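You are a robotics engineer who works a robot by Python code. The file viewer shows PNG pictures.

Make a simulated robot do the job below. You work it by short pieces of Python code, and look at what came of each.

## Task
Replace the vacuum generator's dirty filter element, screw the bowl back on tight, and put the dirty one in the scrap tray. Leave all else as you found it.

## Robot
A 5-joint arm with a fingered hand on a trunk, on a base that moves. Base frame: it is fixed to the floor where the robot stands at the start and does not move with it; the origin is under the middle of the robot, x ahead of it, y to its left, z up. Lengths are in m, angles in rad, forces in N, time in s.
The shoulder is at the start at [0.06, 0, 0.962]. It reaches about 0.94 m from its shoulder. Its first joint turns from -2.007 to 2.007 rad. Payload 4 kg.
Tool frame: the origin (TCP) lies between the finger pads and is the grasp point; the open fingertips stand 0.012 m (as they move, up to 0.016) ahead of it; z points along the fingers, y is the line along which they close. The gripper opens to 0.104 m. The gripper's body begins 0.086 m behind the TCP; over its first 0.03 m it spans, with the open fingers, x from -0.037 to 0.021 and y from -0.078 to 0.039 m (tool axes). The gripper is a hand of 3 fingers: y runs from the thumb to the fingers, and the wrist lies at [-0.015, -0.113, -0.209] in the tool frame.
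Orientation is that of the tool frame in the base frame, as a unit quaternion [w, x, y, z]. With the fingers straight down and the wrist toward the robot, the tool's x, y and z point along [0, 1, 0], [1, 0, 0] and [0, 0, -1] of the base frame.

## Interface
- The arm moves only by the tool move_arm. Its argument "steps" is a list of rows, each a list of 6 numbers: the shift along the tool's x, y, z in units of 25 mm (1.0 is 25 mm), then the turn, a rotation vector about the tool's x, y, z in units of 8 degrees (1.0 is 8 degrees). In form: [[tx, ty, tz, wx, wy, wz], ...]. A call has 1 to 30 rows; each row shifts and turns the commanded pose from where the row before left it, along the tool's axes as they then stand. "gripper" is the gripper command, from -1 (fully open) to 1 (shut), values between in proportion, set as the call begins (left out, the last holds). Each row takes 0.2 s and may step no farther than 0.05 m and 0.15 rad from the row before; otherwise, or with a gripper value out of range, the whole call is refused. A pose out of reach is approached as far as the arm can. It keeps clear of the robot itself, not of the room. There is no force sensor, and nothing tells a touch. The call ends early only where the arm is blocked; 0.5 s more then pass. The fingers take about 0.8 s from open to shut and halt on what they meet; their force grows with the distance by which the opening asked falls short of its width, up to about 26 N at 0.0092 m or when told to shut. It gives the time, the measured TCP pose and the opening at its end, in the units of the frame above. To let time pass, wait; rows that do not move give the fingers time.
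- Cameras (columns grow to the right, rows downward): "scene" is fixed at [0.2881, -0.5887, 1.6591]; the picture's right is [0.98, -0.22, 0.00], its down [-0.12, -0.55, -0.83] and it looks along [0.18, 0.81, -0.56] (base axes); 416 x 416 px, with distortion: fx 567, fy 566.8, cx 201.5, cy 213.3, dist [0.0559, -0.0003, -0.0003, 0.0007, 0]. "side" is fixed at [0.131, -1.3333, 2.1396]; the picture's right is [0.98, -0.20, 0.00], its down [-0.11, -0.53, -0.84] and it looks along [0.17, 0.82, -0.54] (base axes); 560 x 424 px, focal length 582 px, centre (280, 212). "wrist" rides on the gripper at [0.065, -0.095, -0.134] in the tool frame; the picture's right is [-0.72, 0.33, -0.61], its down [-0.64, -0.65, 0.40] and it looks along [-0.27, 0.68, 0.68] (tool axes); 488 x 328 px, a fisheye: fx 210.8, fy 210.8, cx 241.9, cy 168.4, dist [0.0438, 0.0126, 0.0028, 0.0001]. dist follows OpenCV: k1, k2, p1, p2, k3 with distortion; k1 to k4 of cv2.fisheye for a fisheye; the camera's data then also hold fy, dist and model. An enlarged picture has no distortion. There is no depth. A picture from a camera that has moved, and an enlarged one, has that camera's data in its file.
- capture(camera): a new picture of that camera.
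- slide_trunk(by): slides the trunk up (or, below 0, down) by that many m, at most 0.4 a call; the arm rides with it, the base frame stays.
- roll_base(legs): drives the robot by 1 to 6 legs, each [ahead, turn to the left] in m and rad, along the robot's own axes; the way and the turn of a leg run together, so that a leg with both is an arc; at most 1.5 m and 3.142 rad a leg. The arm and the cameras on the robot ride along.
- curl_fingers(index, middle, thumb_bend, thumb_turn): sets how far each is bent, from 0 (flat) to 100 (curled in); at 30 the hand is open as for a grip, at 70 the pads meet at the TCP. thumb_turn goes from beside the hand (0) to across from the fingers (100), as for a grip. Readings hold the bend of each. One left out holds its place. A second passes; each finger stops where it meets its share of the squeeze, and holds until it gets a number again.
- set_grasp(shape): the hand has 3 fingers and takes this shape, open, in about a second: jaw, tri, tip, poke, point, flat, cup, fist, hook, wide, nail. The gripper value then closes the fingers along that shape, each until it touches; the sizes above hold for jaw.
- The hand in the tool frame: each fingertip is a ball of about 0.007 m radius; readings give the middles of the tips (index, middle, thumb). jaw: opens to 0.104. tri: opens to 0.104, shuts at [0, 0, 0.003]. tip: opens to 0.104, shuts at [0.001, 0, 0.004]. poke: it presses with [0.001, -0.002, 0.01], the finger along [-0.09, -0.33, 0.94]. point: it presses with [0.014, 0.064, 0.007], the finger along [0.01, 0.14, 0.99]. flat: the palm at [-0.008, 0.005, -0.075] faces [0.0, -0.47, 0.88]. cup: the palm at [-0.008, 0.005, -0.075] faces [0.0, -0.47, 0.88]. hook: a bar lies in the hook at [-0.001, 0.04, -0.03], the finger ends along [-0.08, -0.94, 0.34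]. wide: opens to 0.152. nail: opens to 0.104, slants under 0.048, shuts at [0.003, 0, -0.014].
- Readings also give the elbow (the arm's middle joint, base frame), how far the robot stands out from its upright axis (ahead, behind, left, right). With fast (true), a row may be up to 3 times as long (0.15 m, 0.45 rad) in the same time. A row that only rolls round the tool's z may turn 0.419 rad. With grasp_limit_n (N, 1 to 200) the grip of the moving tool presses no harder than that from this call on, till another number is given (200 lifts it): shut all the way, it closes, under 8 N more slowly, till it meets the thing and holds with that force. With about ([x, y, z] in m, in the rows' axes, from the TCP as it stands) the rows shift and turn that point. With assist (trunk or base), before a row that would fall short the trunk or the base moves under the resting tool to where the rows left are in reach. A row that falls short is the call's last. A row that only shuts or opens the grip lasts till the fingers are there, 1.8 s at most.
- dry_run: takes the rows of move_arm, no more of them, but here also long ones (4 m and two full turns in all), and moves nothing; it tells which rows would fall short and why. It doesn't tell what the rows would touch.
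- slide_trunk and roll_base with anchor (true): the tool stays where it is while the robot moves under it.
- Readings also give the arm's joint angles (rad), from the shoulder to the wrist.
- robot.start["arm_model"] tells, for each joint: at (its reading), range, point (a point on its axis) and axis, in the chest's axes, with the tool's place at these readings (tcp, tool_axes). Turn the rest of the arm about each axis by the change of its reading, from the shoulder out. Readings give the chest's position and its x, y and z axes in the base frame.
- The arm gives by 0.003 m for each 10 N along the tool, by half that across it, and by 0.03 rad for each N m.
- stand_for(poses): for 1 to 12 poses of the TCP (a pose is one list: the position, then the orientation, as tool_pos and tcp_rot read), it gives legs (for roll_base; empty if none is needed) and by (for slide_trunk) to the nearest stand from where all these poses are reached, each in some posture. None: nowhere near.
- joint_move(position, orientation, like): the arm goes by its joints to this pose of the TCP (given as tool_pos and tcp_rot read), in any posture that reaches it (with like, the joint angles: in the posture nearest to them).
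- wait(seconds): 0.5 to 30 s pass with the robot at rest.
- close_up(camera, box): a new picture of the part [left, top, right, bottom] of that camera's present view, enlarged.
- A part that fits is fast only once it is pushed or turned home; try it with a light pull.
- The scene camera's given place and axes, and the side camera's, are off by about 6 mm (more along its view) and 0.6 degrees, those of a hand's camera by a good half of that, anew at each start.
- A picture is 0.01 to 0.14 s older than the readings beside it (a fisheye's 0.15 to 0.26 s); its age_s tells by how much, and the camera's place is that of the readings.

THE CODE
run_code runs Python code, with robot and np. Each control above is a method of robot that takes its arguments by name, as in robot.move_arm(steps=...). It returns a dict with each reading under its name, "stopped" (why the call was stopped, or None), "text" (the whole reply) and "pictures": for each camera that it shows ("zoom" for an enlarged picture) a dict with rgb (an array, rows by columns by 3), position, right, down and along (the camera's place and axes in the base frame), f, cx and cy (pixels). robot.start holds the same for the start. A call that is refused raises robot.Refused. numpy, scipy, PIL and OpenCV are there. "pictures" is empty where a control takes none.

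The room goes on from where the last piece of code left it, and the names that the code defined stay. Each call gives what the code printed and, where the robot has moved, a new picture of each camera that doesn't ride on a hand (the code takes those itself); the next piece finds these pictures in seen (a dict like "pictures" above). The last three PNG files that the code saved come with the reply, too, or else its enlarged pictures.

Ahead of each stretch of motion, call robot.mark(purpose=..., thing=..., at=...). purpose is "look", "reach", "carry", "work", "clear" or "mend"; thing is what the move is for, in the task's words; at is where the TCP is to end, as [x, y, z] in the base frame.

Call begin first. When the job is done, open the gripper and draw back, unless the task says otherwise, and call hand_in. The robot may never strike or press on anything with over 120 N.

Request:
begin()

```text
The code runs in /workdir/runs/start0.
time: 0.0
tool_pos: [0.2597, 0.5919, 1.0192]
tcp_rot: [-0.004, 0.182, 0.983, 0.001]
finger_gap: 0.1036
shape: jaw
bend: [30.0, 30.0, 30.0, 97.0]
fingertips: [[0.0067, 0.0582, 0.0031], [-0.0114, 0.059, 0.0036], [0.0002, -0.0581, 0.0014]]
joint angles: [-1.218, 0.361, 0.0, 1.419, 0.0, 0.714, 0.016]
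elbow: [0.1128, 0.1469, 1.267]
trunk travel left (down, up): [-0.475, 0.515]
robot x, y, heading: [0.0036, -0.0002, -0.001]
stands out: [0.306, 0.286, 0.661, 0.326]
chest position: [-0.0005, 0.0002, 0.9622]
chest axes: [[1.0, 0.0, 0.0], [0.0, 1.0, -0.0002], [0.0, 0.0002, 1.0]]
at 0 s; pictures: scene, side
```

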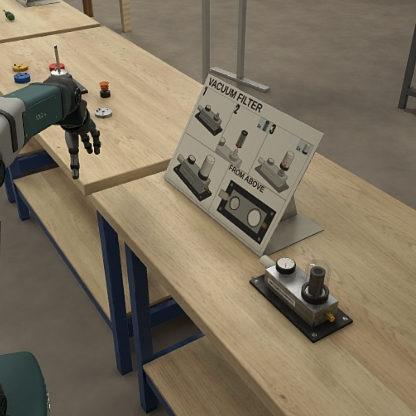

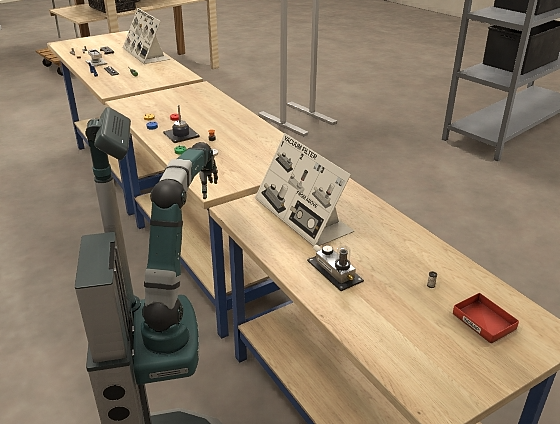

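```python
from PIL import Image
print(robot.start.keys())
print(robot.start['arm_model'])
for k,v in robot.start['pictures'].items():
    print(k,{a:b for a,b in v.items() if a!='rgb'})
def save(p,name):
    Image.fromarray(p['rgb']).save(name)
r=robot.close_up(camera='scene',box=[160,60,330,260]); save(r['pictures']['zoom'],'a.png'); print(r['pictures']['zoom']['rgb'].shape)
r=robot.close_up(camera='scene',box=[240,235,360,355]); save(r['pictures']['zoom'],'b.png')
r=robot.close_up(camera='side',box=[410,250,530,350]); save(r['pictures']['zoom'],'c.png')
print(r['text'])
```

```text
dict_keys(['stopped', 'text', 'time', 'tool_pos', 'tcp_rot', 'finger_gap', 'shape', 'bend', 'fingertips', 'joint angles', 'elbow', 'trunk travel left (down, up)', 'robot x, y, heading', 'stands out', 'chest position', 'chest axes', 'pictures', 'arm_model'])
{'at': [-1.21894, 0.36181, 0.0, 1.41965, 0.0, 0.71436, 0.01536], 'range': [[-1.95477, 1.95477], [-0.31416, 2.70526], [0.0, 0.0], [0.03491, 2.56563], [0.0, 0.0], [-2.00713, 2.00713], [-3.00197, 3.00197]], 'point': [[0.06, -0.0002, -0.0999], [0.06, -0.0002, 0.0001], [0.0724, 0.0336, 0.0953], [0.1135, 0.1453, 0.3043], [0.1544, 0.2568, 0.3171], [0.2357, 0.4782, 0.2667], [0.2502, 0.5178, 0.2108]], 'axis': [[0.0, 0.0002, -1.0], [-0.9387, 0.3447, 0.0001], [0.0, 0.0, 0.0], [-0.9387, 0.3447, 0.0001], [0.0, 0.0, 0.0], [-0.9387, 0.3447, 0.0001], [0.2075, 0.5652, -0.7985]], 'slides': [False, False, False, False, False, False, False], 'tcp': [0.2602, 0.5903, 0.0577], 'tool_axes': [[-0.9344, 0.3561, 0.0093], [0.3562, 0.9344, 0.0002], [-0.0086, 0.0035, -1.0]]}
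scene {'position': array([ 0.2881, -0.5887,  1.6591]), 'right': array([ 0.9761, -0.2171,  0.    ]), 'down': array([-0.1219, -0.5479, -0.8276]), 'along': array([ 0.1797,  0.8079, -0.5613]), 'f': 567.0, 'cx': 201.5, 'cy': 213.3, 'fy': 566.8, 'dist': array([ 0.0559, -0.0003, -0.0003,  0.0007,  0.    ]), 'model': 'radial', 'age_s': 0.075}
wrist {'position': array([0.166 , 0.5259, 1.1548]), 'right': array([0.7931, 0.0478, 0.6072]), 'down': array([ 0.3634, -0.8372, -0.4087]), 'along': array([ 0.4887,  0.5449, -0.6814]), 'f': 210.8, 'cx': 241.9, 'cy': 168.4, 'fy': 210.8, 'dist': array([0.0438, 0.0126, 0.0028, 0.0001]), 'model': 'fisheye', 'age_s': 0.199}
side {'position': array([ 0.131 , -1.3333,  2.1396]), 'right': array([ 0.9792, -0.2028,  0.    ]), 'down': array([-0.1104, -0.5332, -0.8388]), 'along': array([ 0.1701,  0.8213, -0.5445]), 'f': 582.5, 'cx': 280.0, 'cy': 212.0, 'age_s': 0.037}
(416, 416, 3)
4.24 times; it has an f, cx and cy of its own
at 0 s; pictures: a.png, b.png, c.png
```

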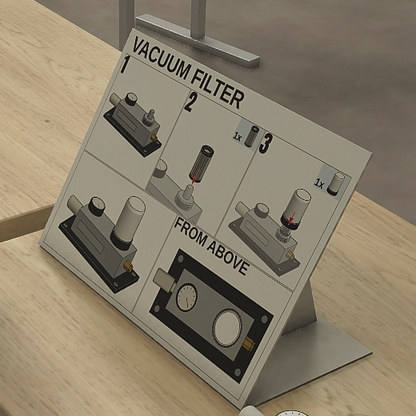

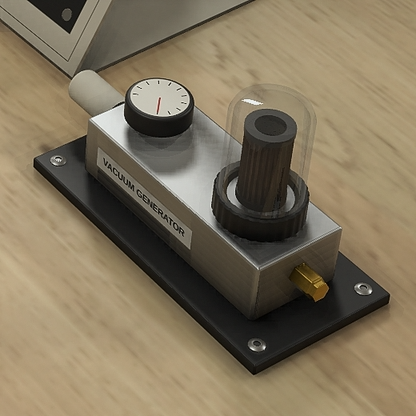

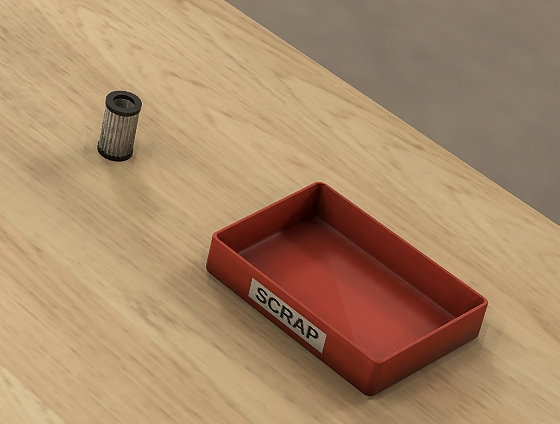

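```python
def zoom(cam,box,name,scale=2):
    r=robot.close_up(camera=cam,box=box); p=r['pictures']['zoom']
    im=Image.fromarray(p['rgb']); im=im.resize((im.width*scale,im.height*scale),Image.BICUBIC); im.save(name)
    return p
z1=zoom('scene',[190,95,260,175],'a.png')
z2=zoom('scene',[250,120,320,200],'b.png')
z3=zoom('scene',[165,145,285,255],'c.png')
print({a:b for a,b in z1.items() if a!='rgb'})
```

```text
{'position': array([ 0.2881, -0.5887,  1.6591]), 'right': array([ 0.9761, -0.2171,  0.    ]), 'down': array([-0.1219, -0.5479, -0.8276]), 'along': array([ 0.1797,  0.8079, -0.5613]), 'f': 2957.9, 'cx': 85.4, 'cy': 615.7, 'age_s': 0.075}
at 0 s; pictures: a.png, b.png, c.png
```

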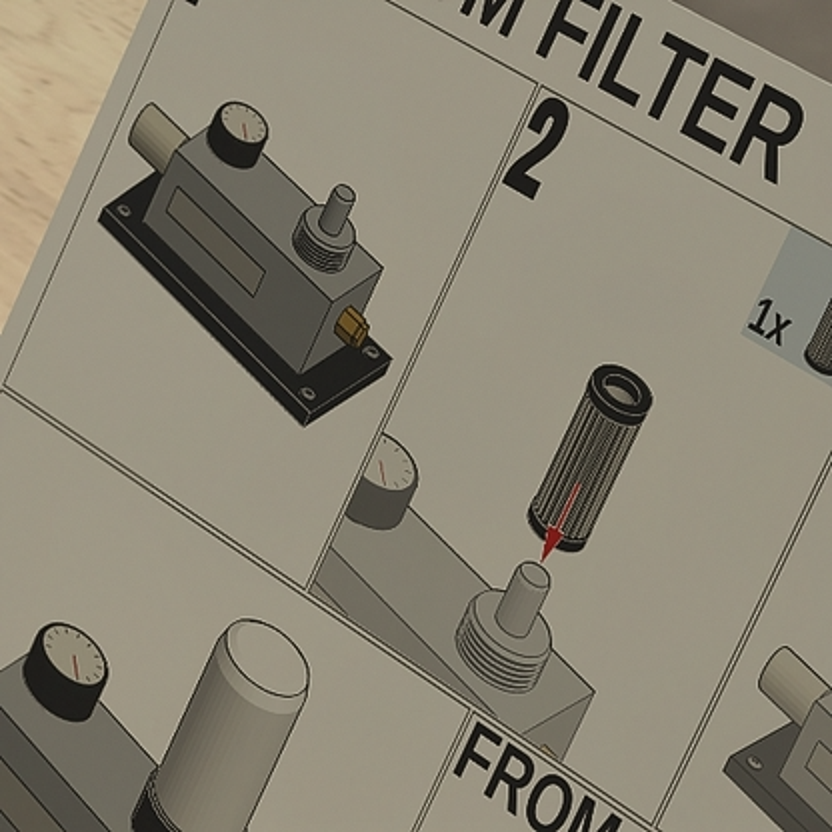

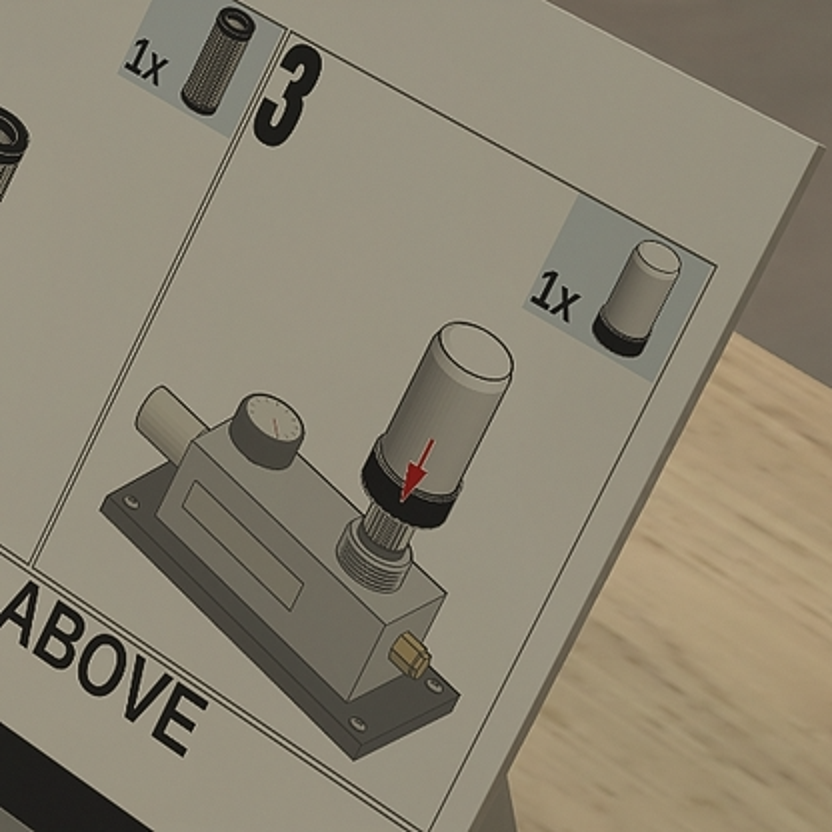

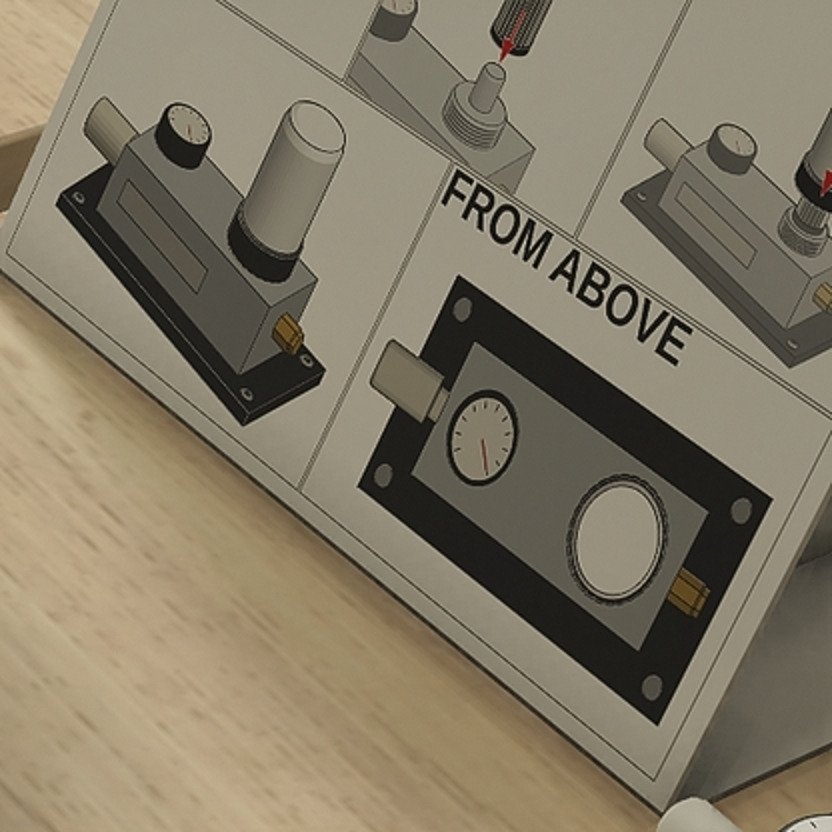

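```python
zs=zoom('scene',[245,240,360,350],'a.png')
zd=zoom('side',[295,232,385,300],'b.png')
zh=zoom('scene',[35,75,145,185],'c.png')
for z in (zs,zd,zh): print({a:b for a,b in z.items() if a in('f','cx','cy')}, z['rgb'].shape)
```

```text
{'f': 2061.6, 'cx': -157.7, 'cy': -88.2} (416, 416, 3)
{'f': 3624.2, 'cx': -93.3, 'cy': -124.0} (424, 560, 3)
{'f': 2151.6, 'cx': 629.3, 'cy': 522.7} (416, 416, 3)
at 0 s; pictures: a.png, b.png, c.png
```

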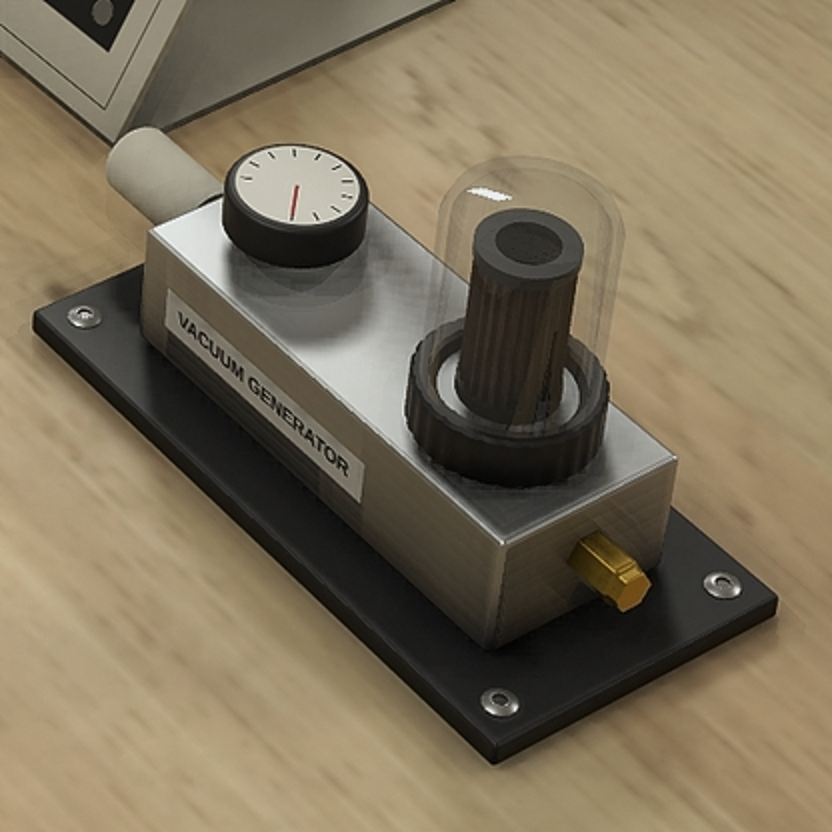

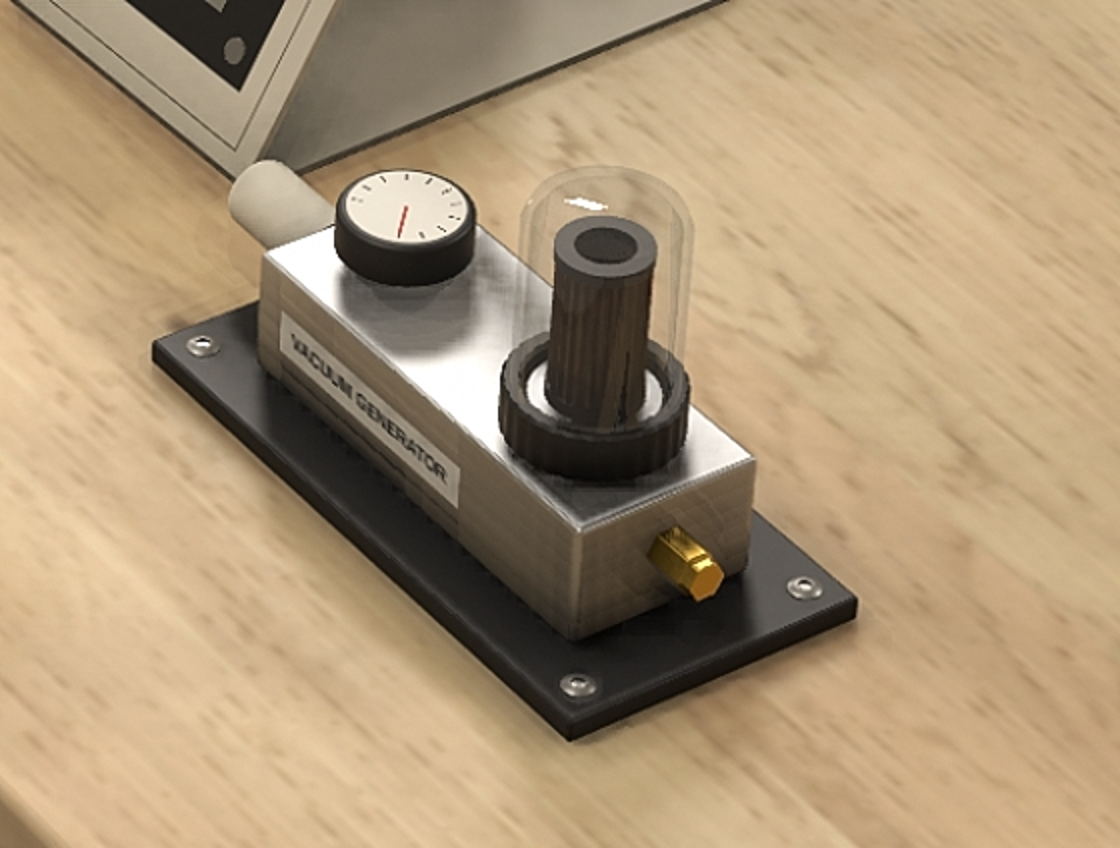

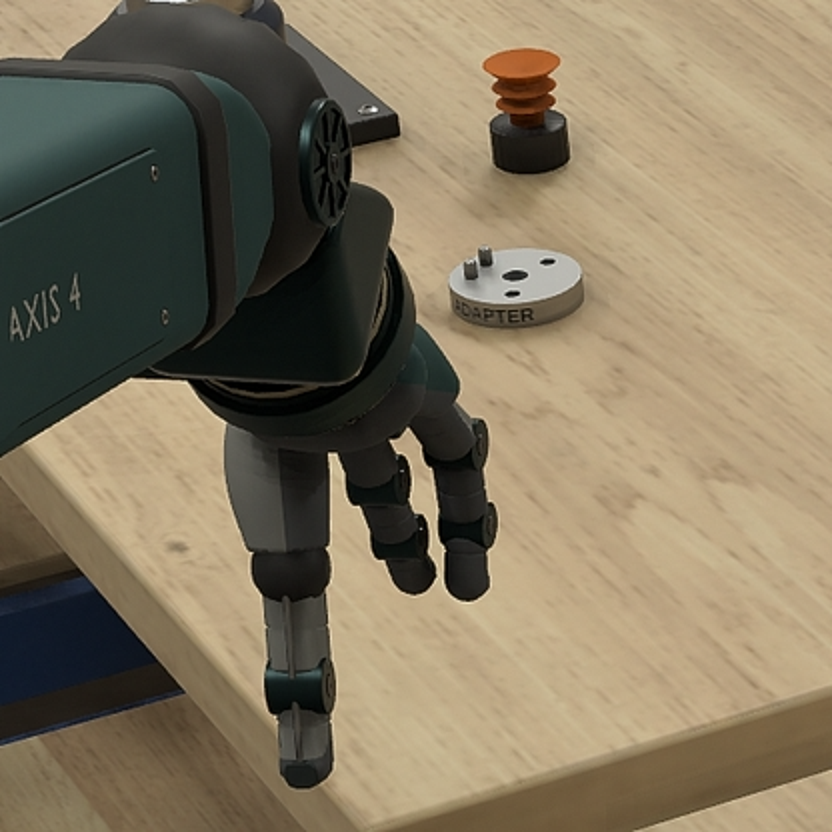

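```python
import cv2
from scipy.spatial.transform import Rotation as Rot
from scipy.optimize import least_squares
np.set_printoptions(precision=4,suppress=True,linewidth=150)
def camR(p): return np.array([p['right'],p['down'],p['along']])
def ray(p,u,v,s=1):
    u=(u+0.5)/s-0.5; v=(v+0.5)/s-0.5
    x=(u-p['cx'])/p['f']; y=(v-p['cy'])/p.get('fy',p['f'])
    if 'dist' in p:
        K=np.eye(3)
        if p['model']=='fisheye':
            x,y=cv2.fisheye.undistortPoints(np.array([[[x,y]]]),K,np.array(p['dist']))[0,0]
        else:
            x,y=cv2.undistortPoints(np.array([[[x,y]]]),K,np.array(p['dist']))[0,0]
    d=camR(p).T@np.array([x,y,1.]); return np.array(p['position']),d/np.linalg.norm(d)
def proj(p,X,s=1):
    X=np.atleast_2d(X); c=(X-p['position'])@camR(p).T
    x=c[:,0]/c[:,2]; y=c[:,1]/c[:,2]
    if 'dist' in p:
        d=p['dist']
        if p['model']=='fisheye':
            r=np.hypot(c[:,0],c[:,1]); th=np.arctan2(r,c[:,2]); td=th*(1+d[0]*th**2+d[1]*th**4+d[2]*th**6+d[3]*th**8)
            x=c[:,0]/r*td; y=c[:,1]/r*td
        else:
            r2=x*x+y*y; k=1+d[0]*r2+d[1]*r2**2+d[4]*r2**3
            x,y=x*k+2*d[2]*x*y+d[3]*(r2+2*x*x), y*k+d[2]*(r2+2*y*y)+2*d[3]*x*y
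    uv=np.c_[x*p['f']+p['cx'],y*p.get('fy',p['f'])+p['cy']]
    return (uv+0.5)*s-0.5
def tri(rs):
    A=np.zeros((3,3));b=np.zeros(3)
    for o,d in rs:
        M=np.eye(3)-np.outer(d,d);A+=M;b+=M@o
    X=np.linalg.solve(A,b)
    return X,[np.linalg.norm(np.cross(X-o,d)) for o,d in rs]
def onz(r,z):
    o,d=r; return o+d*(z-o[2])/d[2]
def q2R(q): return Rot.from_quat([q[1],q[2],q[3],q[0]]).as_matrix()
def R2q(R):
    q=Rot.from_matrix(R).as_quat(); return [q[3],q[0],q[1],q[2]]
pts={'scrFL':((84,316),(202,345)),'scrFR':((499,700),(578,684)),'scrBR':((722,583),(804,586)),'topFR':((503,544),(581,529)),'topBR':((677,458),(755,457)),'topFL':((149,231),(264,253)),'gauge':((296,185),(405,207)),'eltop':((528,243),(605,244)),'plFR':((496,764),(570,741))}
for k,(a,b) in pts.items():
    print(k,*tri([ray(zs,*a,2),ray(zd,*b,2)]))
S=robot.start
R0=q2R(S['tcp_rot']);P0=np.array(S['tool_pos'])
tips=P0+np.array(S['fingertips'])@R0.T
print(tips,proj(zh,tips,2))
zh2=zoom('side',[175,135,245,205],'a.png'); print(proj(zh2,tips,2))
w=robot.capture(camera='wrist')['pictures']['wrist']
Image.fromarray(w['rgb']).resize((976,656),Image.BICUBIC).save('b.png'); print(proj(w,tips,2))
```

```text
scrFL [0.5797 0.246  0.8861] [np.float64(0.012242150146250375), np.float64(0.012242150146250401)]
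scrFR [0.6424 0.0881 0.8806] [np.float64(0.011079125048761998), np.float64(0.011079125048761662)]
scrBR [0.7048 0.0948 0.9002] [np.float64(0.011084015884094873), np.float64(0.011084015884095053)]
topFR [0.6403 0.0924 0.931 ] [np.float64(0.010510201092113581), np.float64(0.010510201092113583)]
topBR [0.6871 0.0958 0.9461] [np.float64(0.01049732525230131), np.float64(0.010497325252301463)]
topFL [0.5832 0.2052 0.9489] [np.float64(0.01152683472284127), np.float64(0.011526834722841148)]
gauge [0.6096 0.1688 0.988 ] [np.float64(0.011167944006027362), np.float64(0.011167944006027197)]
eltop [0.6411 0.0993 1.0209] [np.float64(0.010004858398378445), np.float64(0.01000485839837858)]
plFR [0.6374 0.0759 0.8716] [np.float64(0.011198830445652246), np.float64(0.01119883044565211)]
[[0.2743 0.6487 1.0162]
 [0.2914 0.6429 1.0155]
 [0.2387 0.5377 1.0178]] [[365.0851 589.035 ]
 [421.4451 593.6567]
 [260.1418 771.6144]]
[[592.9248 527.2551]
 [648.5088 532.3097]
 [515.8728 710.0221]]
[[499.1671 323.9776]
 [523.5263 345.9654]
 [412.6211 545.4085]]
at 0 s; pictures: a.png, b.png
```

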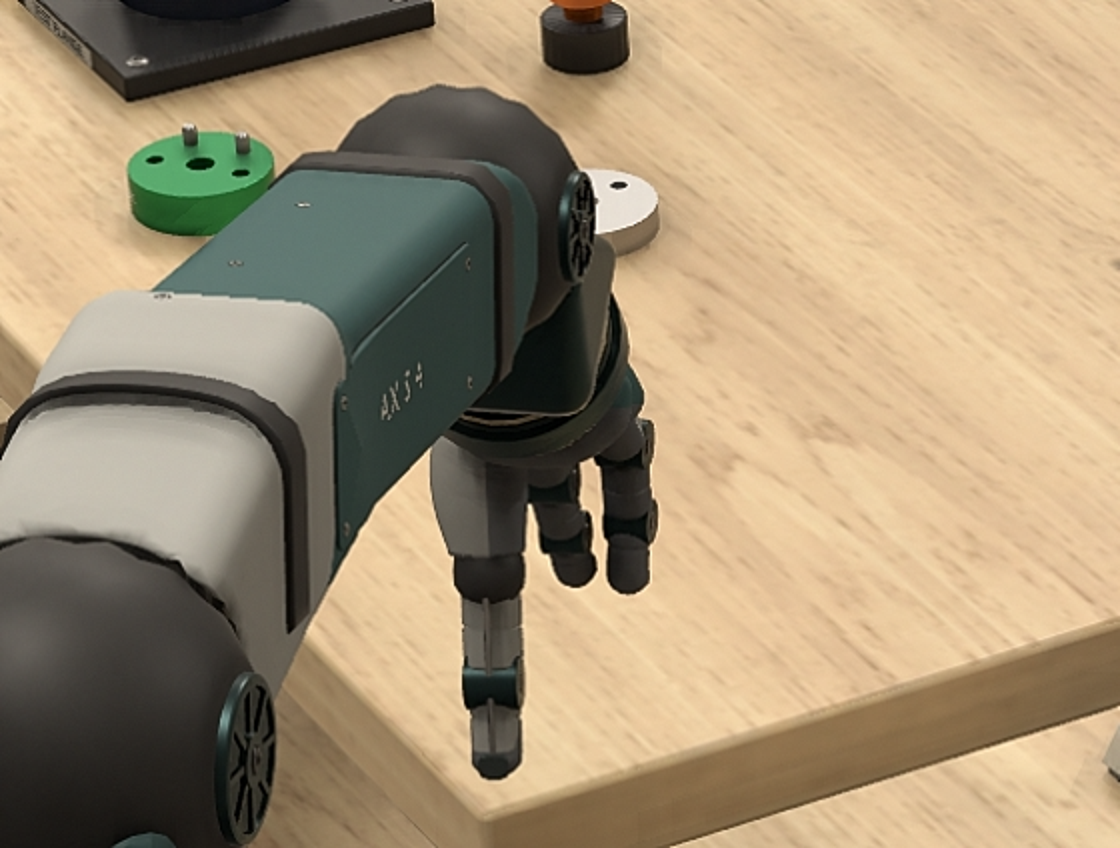

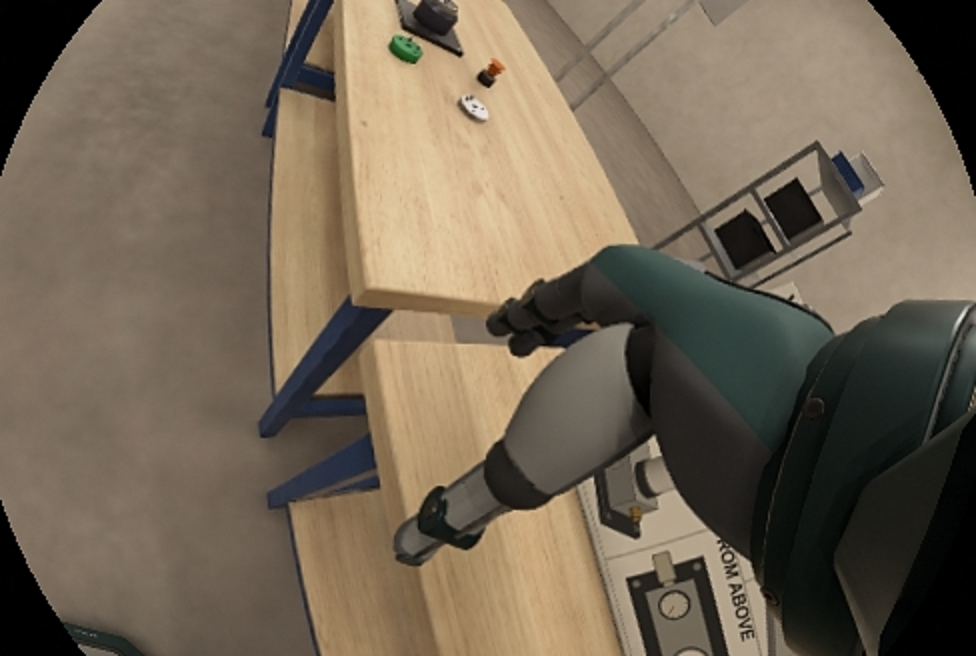

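```python
def tiles(cam,boxes):
    return [robot.close_up(camera=cam,box=list(b))['pictures']['zoom'] for b in boxes]
T_sc=tiles('scene',[(x,y,x+140,y+140) for x in (0,138,276) for y in (0,138,276)])
T_sd=tiles('side',[(x,y,x+132,y+100) for x in (110,220,330) for y in (60,150,240,324)])
sift=cv2.SIFT_create(contrastThreshold=0.008)
def feats(T):
    out=[];des=[]
    for p in T:
        g=cv2.cvtColor(p['rgb'],cv2.COLOR_RGB2GRAY)
        k,d=sift.detectAndCompute(g,None)
        for kk,dd in zip(k,d):
            out.append([(kk.pt[0]-0.25-p['cx'])/p['f'],(kk.pt[1]-0.25-p['cy'])/p['f'],1.]);des.append(dd)
    return np.array(out),np.array(des)
fa,da=feats(T_sc);fb,db=feats(T_sd)
m=cv2.BFMatcher().knnMatch(da,db,k=2)
good=[(a.queryIdx,a.trainIdx) for a,b in m if a.distance<0.72*b.distance]
print(len(fa),len(fb),len(good))
A=fa[[g[0] for g in good]];B=fb[[g[1] for g in good]]
E,mask=cv2.findEssentialMat(A[:,:2],B[:,:2],np.eye(3),cv2.RANSAC,0.999,0.0006)
mask=mask.ravel()>0;A=A[mask];B=B[mask];print(mask.sum())
sc0=S['pictures']['scene'];sd0=S['pictures']['side']
X=[]
for a,b in zip(A,B):
    d1=camR(sc0).T@a;d2=camR(sd0).T@b
    X.append(tri([(sc0['position'],d1/np.linalg.norm(d1)),(sd0['position'],d2/np.linalg.norm(d2))])[0])
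X=np.array(X)
im=cv2.resize(sc0['rgb'],None,fx=2,fy=2)
for a,x in zip(A,X):
    u,v=int((a[0]*567+201.5)*2),int((a[1]*567+213.3)*2)
    cv2.circle(im,(u,v),3,(255,0,0),-1)
Image.fromarray(im).save('a.png')
```

```text
7813 16548 1590
1492
at 0 s; pictures: a.png
```

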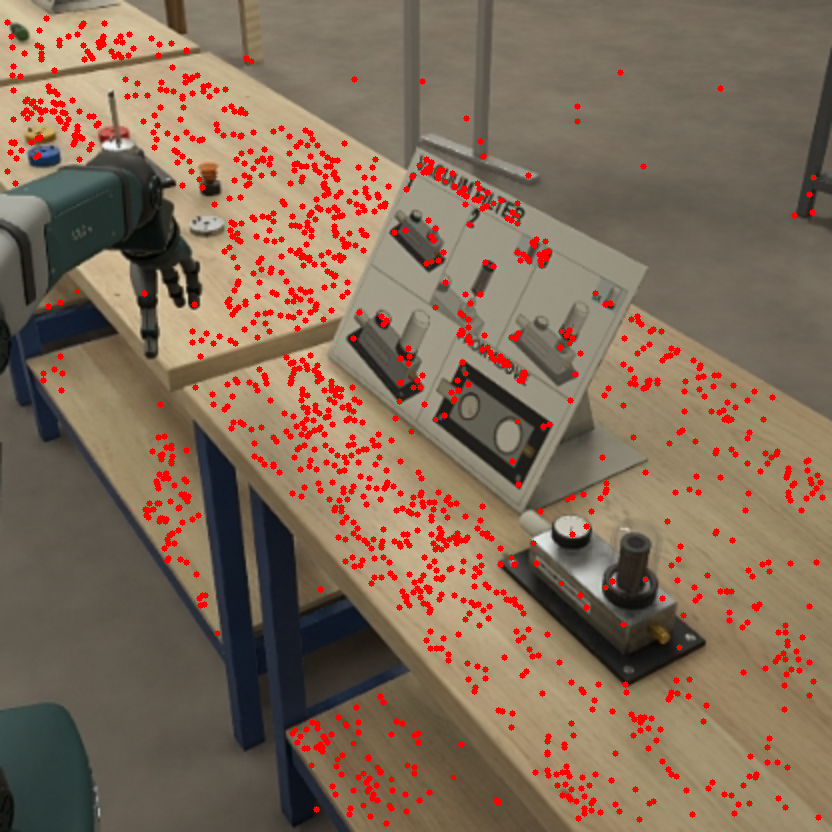

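```python
uv=np.c_[(A[:,0]*567+201.5)*2,(A[:,1]*567+213.3)*2]
from matplotlib.path import Path
```

```text
Traceback (most recent call last):
  File "code6", line 3, in <module>
    from matplotlib.path import Path
ModuleNotFoundError: No module named 'matplotlib'
at 0 s; pictures: none, as the robot has not moved
```

```python
uv=np.c_[(A[:,0]*567+201.5)*2,(A[:,1]*567+213.3)*2]
def inpoly(poly): return np.array([cv2.pointPolygonTest(np.array(poly,np.float32),(float(u),float(v)),False)>0 for u,v in uv])
onb=inpoly([(210,395),(320,360),(500,520),(490,570),(620,700),(720,650),(670,560),(660,440),(620,380),(650,320),(832,430),(832,832),(620,832)])
onf=inpoly([(330,60),(400,60),(400,130),(330,110)])|inpoly([(520,30),(790,30),(790,230),(560,200)])
onb2=inpoly([(230,100),(390,190),(325,300),(190,350),(235,230)])
print(onb.sum(),onf.sum(),onb2.sum())
def adj(p,d):
    q=dict(p);R=camR(p)@Rot.from_rotvec(d[3:]).as_matrix().T
    q['right'],q['down'],q['along']=R;q['position']=np.array(p['position'])+d[:3];return q
def nrm(p,X):
    c=(X-p['position'])@camR(p).T;return c[:,:2]/c[:,2:]
def homres(c1,c2,A,B,z):
    d=A@camR(c1);X=c1['position']+d*((z-c1['position'][2])/d[:,2])[:,None]
    return (nrm(c2,X)-B[:,:2]).ravel()
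tip_sc=np.array([(412,571),(466,577),(305,762)]);tip_sd=np.array([(574,566),(628,572),(496,756)])
def res0(x):
    c1=adj(sc0,x[:6]);c2=adj(sd0,x[6:12]);r=[]
    d1=A@camR(c1);d2=B@camR(c2);t=c2['position']-c1['position']
    n=np.cross(t,d1);n/=np.linalg.norm(n,axis=1)[:,None]
    r.append((n*d2).sum(1)/np.linalg.norm(d2,axis=1)/0.0004)
    r.append(homres(c1,c2,A[onb],B[onb],x[12])/0.0004)
    r.append(homres(c1,c2,A[onb2],B[onb2],x[13])/0.0004)
    r.append(homres(c1,c2,A[onf],B[onf],0)/0.0005)
    r.append(((proj(adj(zh,x[:6]),tips,2)-tip_sc)/4).ravel())
    r.append(((proj(adj(zh2,x[6:12]),tips,2)-tip_sd)/4).ravel())
    for c,d in ((sc0,x[:6]),(sd0,x[6:12])):
        r.append(camR(c)@d[:3]/np.array([.004,.004,.008]));r.append(d[3:]/0.007)
    return np.concatenate(r)
f=least_squares(res0,np.r_[np.zeros(12),0.87,0.9],loss='soft_l1',x_scale=0.01)
x0=f.x;print(x0, np.median(abs(f.fun)));print(f.fun[-24:])
print(np.sqrt(np.diag(np.linalg.inv(f.jac.T@f.jac))))
dsc,dsd=x0[:6],x0[6:12]
for k,(a,b) in pts.items():
    print(k,*tri([ray(adj(zs,dsc),*a,2),ray(adj(zd,dsd),*b,2)]))
ze=zoom('side',[400,255,480,315],'a.png'); zt=zoom('side',[440,280,533,350],'b.png')
zb=zoom('scene',[282,248,352,318],'c.png')
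```

```text
568 6 219
[ 0.0015  0.0048 -0.0003 -0.0036  0.0079  0.0092 -0.001   0.0003  0.0002  0.0051 -0.0023 -0.0032  0.8618  0.8614] 0.18929639705609194
[-0.1644  0.8118  0.4156  0.4457  0.3728 -1.0411 -0.448   0.3463 -0.0452  0.1025 -0.1852 -1.4452  0.1186 -0.6327  0.5364 -0.5212  1.127   1.3094
 -0.2506 -0.0591 -0.001   0.7347 -0.33   -0.4541]
[0.0022 0.0046 0.0029 0.0009 0.0016 0.002  0.0035 0.0058 0.0038 0.0009 0.0016 0.002  0.0045 0.0044]
scrFL [0.5837 0.2724 0.8698] [np.float64(6.222421523423125e-05), np.float64(6.222421523419804e-05)]
scrFR [0.6463 0.1077 0.868 ] [np.float64(2.508521032339703e-05), np.float64(2.508521032362142e-05)]
scrBR [0.7187 0.1331 0.8696] [np.float64(7.423492487327799e-05), np.float64(7.423492487327907e-05)]
topFR [0.6489 0.1225 0.9091] [np.float64(0.00033660484123953843), np.float64(0.0003366048412395628)]
topBR [0.7042 0.1415 0.9102] [np.float64(0.00019127101766461705), np.float64(0.00019127101766459737)]
topFL [0.5973 0.2603 0.9093] [np.float64(0.00018274878860601948), np.float64(0.00018274878860604843)]
gauge [0.6348 0.2486 0.9285] [np.float64(7.94554116769375e-05), np.float64(7.945541167701521e-05)]
eltop [0.6646 0.1641 0.9721] [np.float64(0.0001398208215072125), np.float64(0.00013982082150711486)]
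plFR [0.6396 0.0915 0.8626] [np.float64(0.0002251071610177492), np.float64(0.0002251071610173903)]
at 0 s; pictures: a.png, b.png, c.png
```

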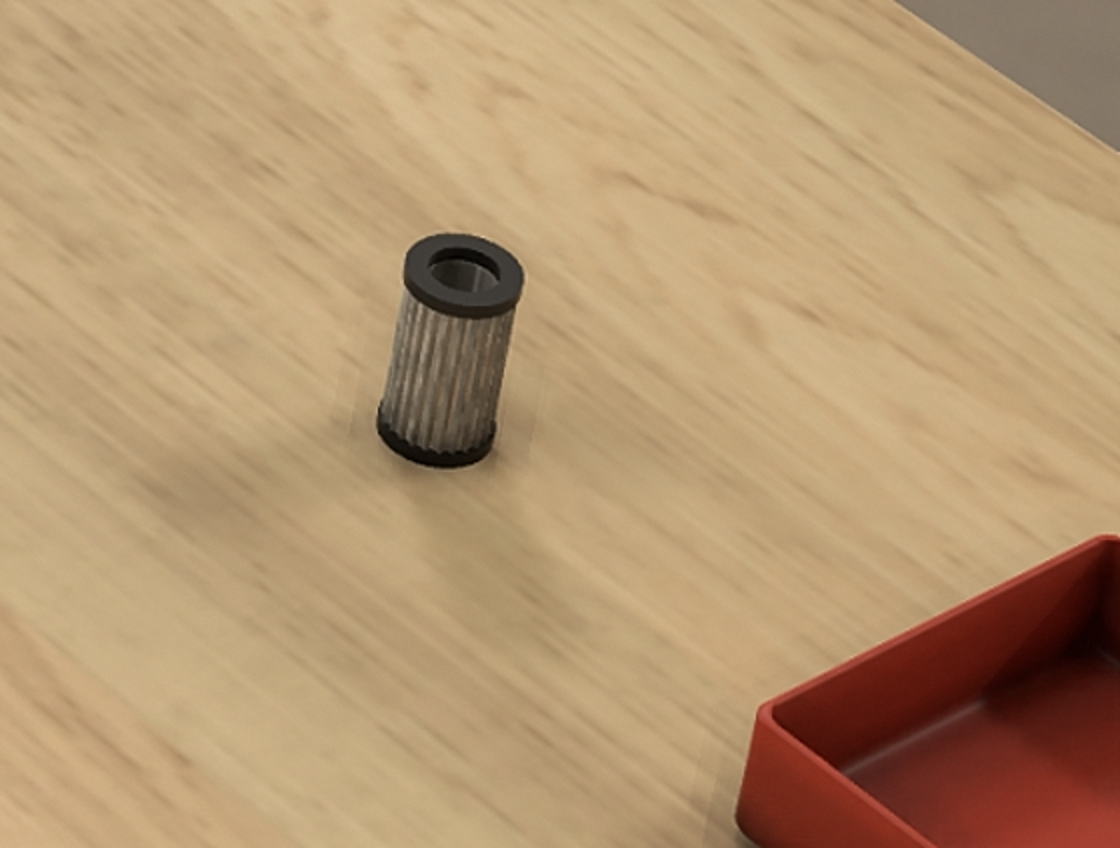

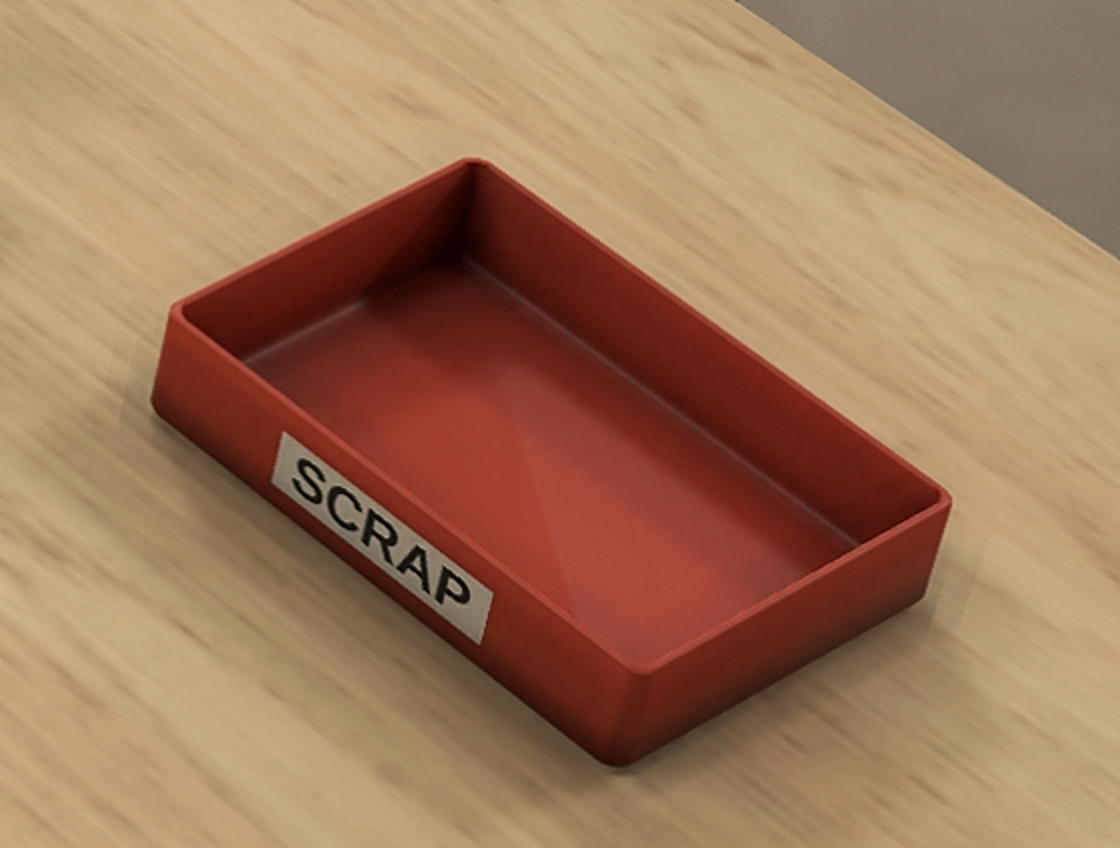

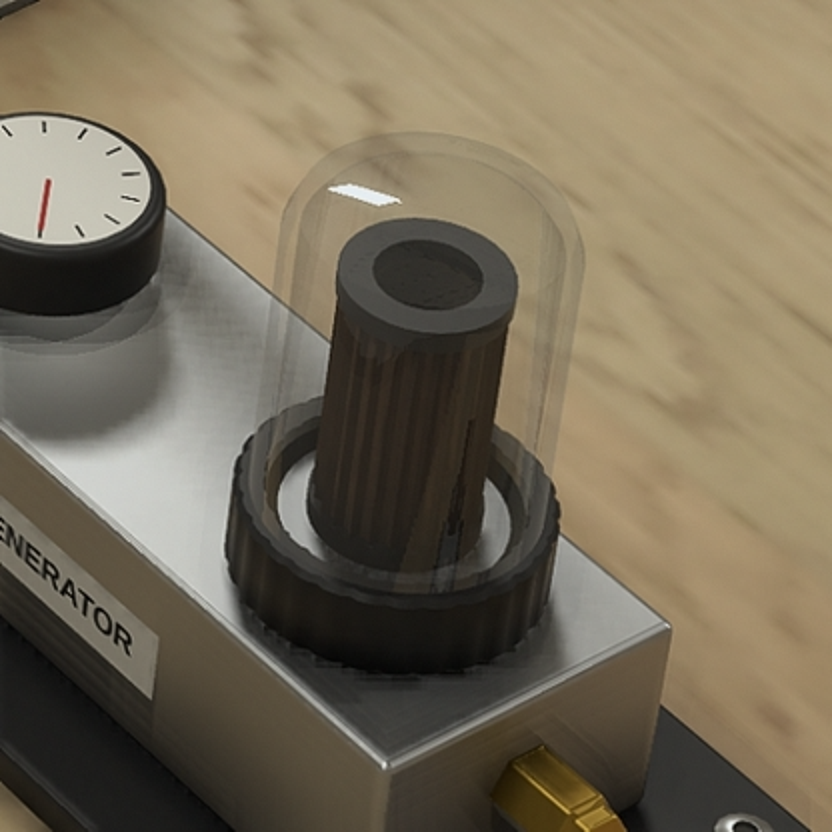

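```python
def circ(c,r,z,n=72,R=None):
    t=np.linspace(0,2*np.pi,n);return np.c_[c[0]+r*np.cos(t),c[1]+r*np.sin(t),np.full(n,z)]
def overlay(p,curves,name,s=2,pts=None):
    im=cv2.resize(p['rgb'],None,fx=s,fy=s,interpolation=cv2.INTER_CUBIC)
    cols=[(255,0,0),(0,255,0),(0,128,255),(255,255,0),(255,0,255),(0,255,255)]
    for i,c in enumerate(curves):
        u=proj(p,c,s)
        for q in u: cv2.circle(im,(int(round(q[0]*8)),int(round(q[1]*8))),8,cols[i%6],-1,cv2.LINE_AA,3)
    if pts is not None:
        for q in proj(p,pts,s): cv2.drawMarker(im,(int(round(q[0])),int(round(q[1]))),(255,0,0),cv2.MARKER_CROSS,12,1)
    Image.fromarray(im).save(name)
C=np.array([0.6646,0.1641]);ZB=0.862
overlay(adj(zb,dsc),[circ(C,.0138,.9721),circ(C,.0085,.9721),circ(C,.0265,.9255),circ(C,.0265,.9105),circ(C,.0232,.976),circ(C,.019,.985),circ(C,.0138,.9235),circ(C,.0185,.9235)],'a.png')
zea=adj(ze,dsd)
for z in (.908,.910,.912): print(onz(ray(zea,464,270,2),z))
print(onz(ray(zea,437,428,2),ZB))
zta=adj(zt,dsd)
print([onz(ray(zta,*u,2),ZB) for u in [(150,410),(615,772),(928,600)]])
print([onz(ray(zta,*u,2),ZB+.04) for u in [(168,308),(640,676),(955,497),(472,155)]])
E0=onz(ray(zea,464,270,2),.911)[:2]
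overlay(zea,[circ(E0,.0138,.911),circ(E0,.0085,.911),circ(E0,.0138,ZB)],'b.png')
sda=adj(sd0,dsd)
print('bench front',[onz(ray(sda,*u),ZB) for u in [(209,208),(300,301),(410,416)]])
sca=adj(sc0,dsc)
print('board',[onz(ray(sca,*u),ZB) for u in [(164,177),(260,255),(323,230)]])
zz=zoom('scene',[290,110,360,180],'c.png')
```

```text
[0.9514 0.0635 0.908 ]
[0.95   0.0612 0.91  ]
[0.9487 0.0589 0.912 ]
[0.9499 0.0601 0.862 ]
[array([ 0.957 , -0.0857,  0.862 ]), array([ 1.0115, -0.2314,  0.862 ]), array([ 1.1207, -0.1925,  0.862 ])]
[array([ 0.9532, -0.0897,  0.902 ]), array([ 1.0062, -0.2376,  0.902 ]), array([ 1.1163, -0.1962,  0.902 ]), array([ 1.0609, -0.0499,  0.902 ])]
bench front [array([0.2627, 0.7055, 0.862 ]), array([0.4947, 0.0734, 0.862 ]), array([ 0.6718, -0.4256,  0.862 ])]
board [array([0.4624, 0.748 , 0.862 ]), array([0.6195, 0.3634, 0.862 ]), array([0.7925, 0.4222, 0.862 ])]
at 0 s; pictures: a.png, b.png, c.png
```

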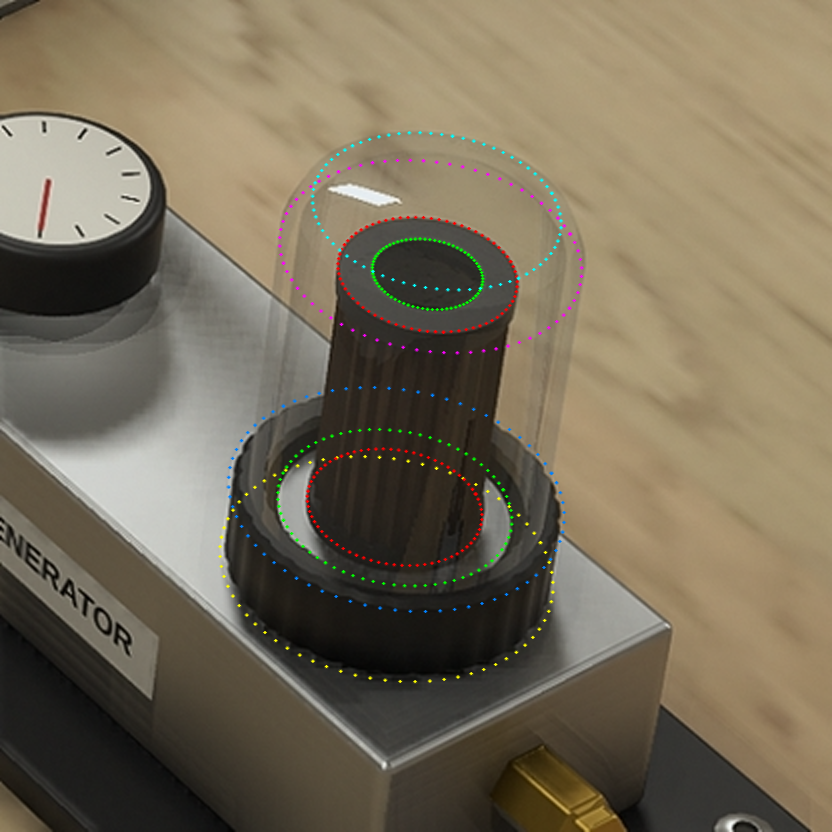

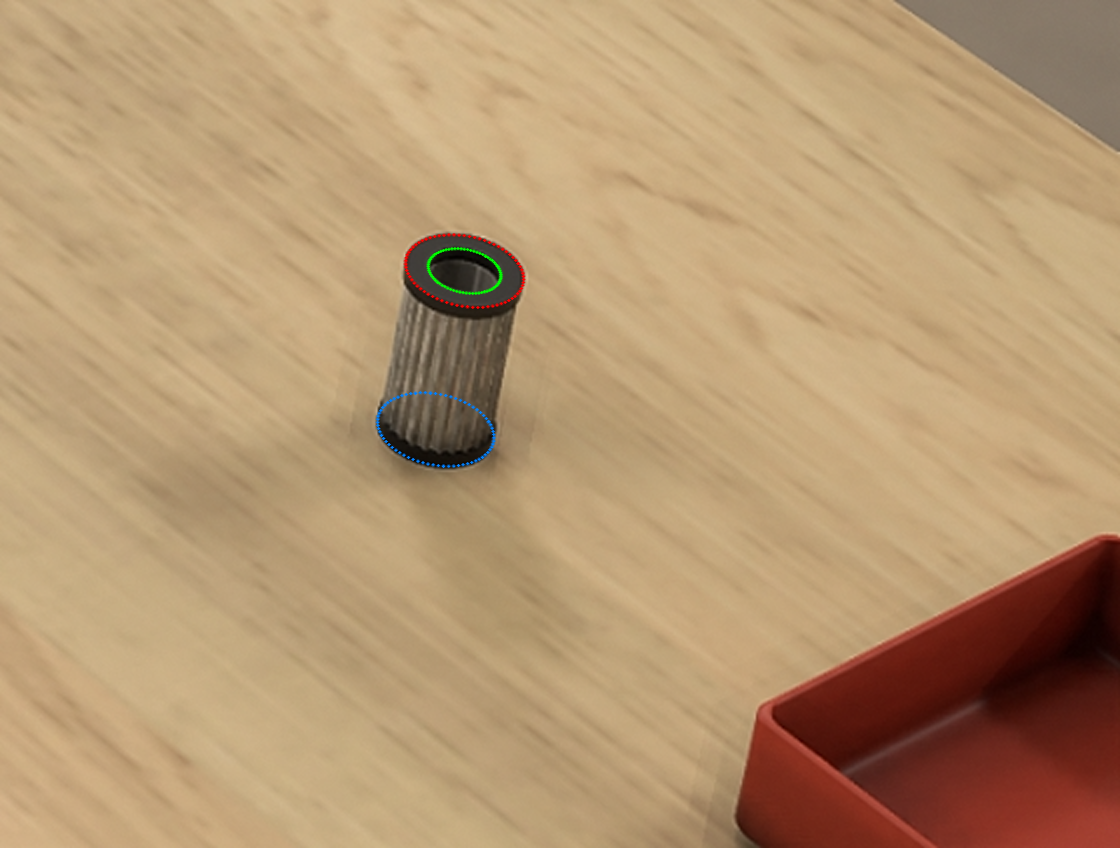

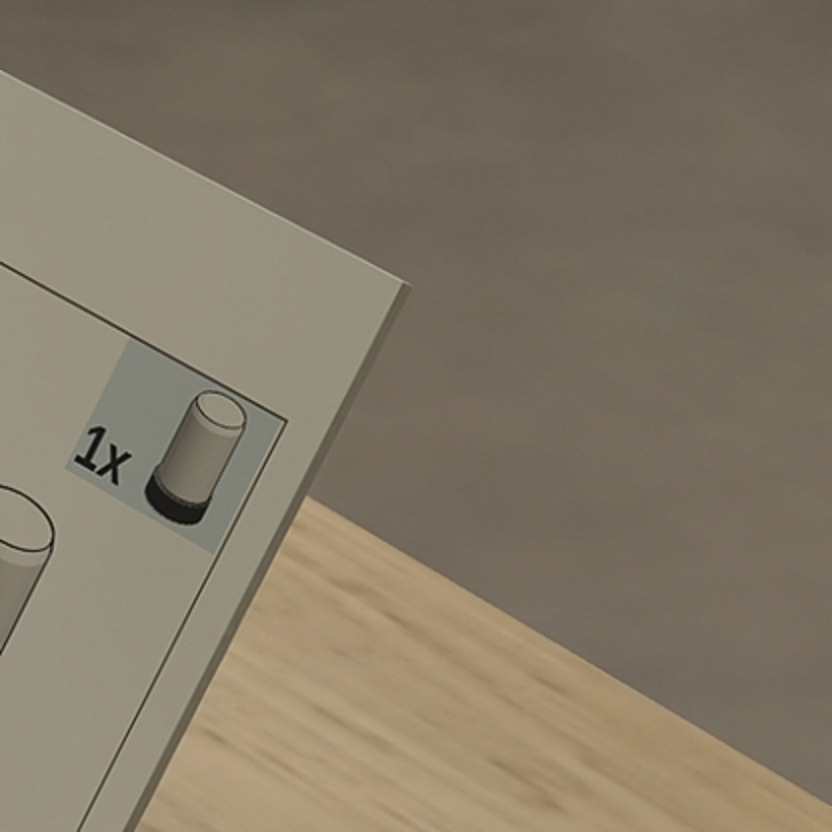

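```python
AM=S['arm_model']
J=[0,1,3,5,6]
ax=np.array(AM['axis']);pt=np.array(AM['point']);at=np.array(AM['at'])
for j in J: ax[j]/=np.linalg.norm(ax[j])
def orth(M):
    U,_,V=np.linalg.svd(M);return U@V
TA=orth(np.array(AM['tool_axes']).T)
def fk_chest(q):
    R=np.eye(3);t=np.zeros(3);ps=[]
    for j,a in zip(J,q):
        Rj=Rot.from_rotvec(ax[j]*(a-at[j])).as_matrix()
        ps.append(R@pt[j]+t)
        t=R@(pt[j]-Rj@pt[j])+t;R=R@Rj
    return R@np.array(AM['tcp'])+t,R@TA,ps
print('roll axis in tool',TA.T@ax[6],'wrist',TA.T@(pt[5]-AM['tcp']),'rollpt',TA.T@(pt[6]-AM['tcp']))
for q in ([0,0,0.0,0,0],[0,0.36181,1.41965,0.71436,0.01536],[0,0.36181,1.41965,0.71436,0.0]):
    p,R,ps=fk_chest(q);print(p,'\n',R,'\n',np.array(ps))
print(TA,R0)
zw=zoom('wrist',[185,105,385,300],'a.png')
zw2=zoom('wrist',[235,110,335,190],'b.png')
```

```text
roll axis in tool [-0.      0.6018  0.7986] wrist [-0.0151 -0.1134 -0.2092] rollpt [-0.0151 -0.0713 -0.1533]
[0.0954 0.0147 0.9294] 
 [[ 0.0001 -0.7987  0.6018]
 [ 1.     -0.0001 -0.0003]
 [ 0.0003  0.6018  0.7987]] 
 [[ 0.06   -0.0002 -0.0999]
 [ 0.06   -0.0002  0.0001]
 [ 0.0974 -0.0003  0.3395]
 [ 0.0601 -0.0004  0.6941]
 [ 0.06   -0.0004  0.7641]]
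[0.6833 0.0154 0.0576] 
 [[ 0.0123  0.9999  0.0001]
 [ 0.9999 -0.0123  0.0094]
 [ 0.0094  0.     -1.    ]] 
 [[ 0.06   -0.0002 -0.0999]
 [ 0.06   -0.0002  0.0001]
 [ 0.2151 -0.0003  0.3043]
 [ 0.5697 -0.0003  0.2666]
 [ 0.6119 -0.0003  0.2107]]
[0.6832 0.0148 0.0574] 
 [[ 0.      1.      0.0001]
 [ 1.     -0.      0.0002]
 [ 0.0002  0.0001 -1.    ]] 
 [[ 0.06   -0.0002 -0.0999]
 [ 0.06   -0.0002  0.0001]
 [ 0.2151 -0.0003  0.3043]
 [ 0.5697 -0.0003  0.2666]
 [ 0.6119 -0.0003  0.2107]]
[[-0.9344  0.3562 -0.0086]
 [ 0.3561  0.9344  0.0035]
 [ 0.0093  0.0002 -1.    ]] [[-0.9337  0.358  -0.0075]
 [ 0.358   0.9337  0.0034]
 [ 0.0082  0.0005 -1.    ]]
at 0 s; pictures: a.png, b.png
```

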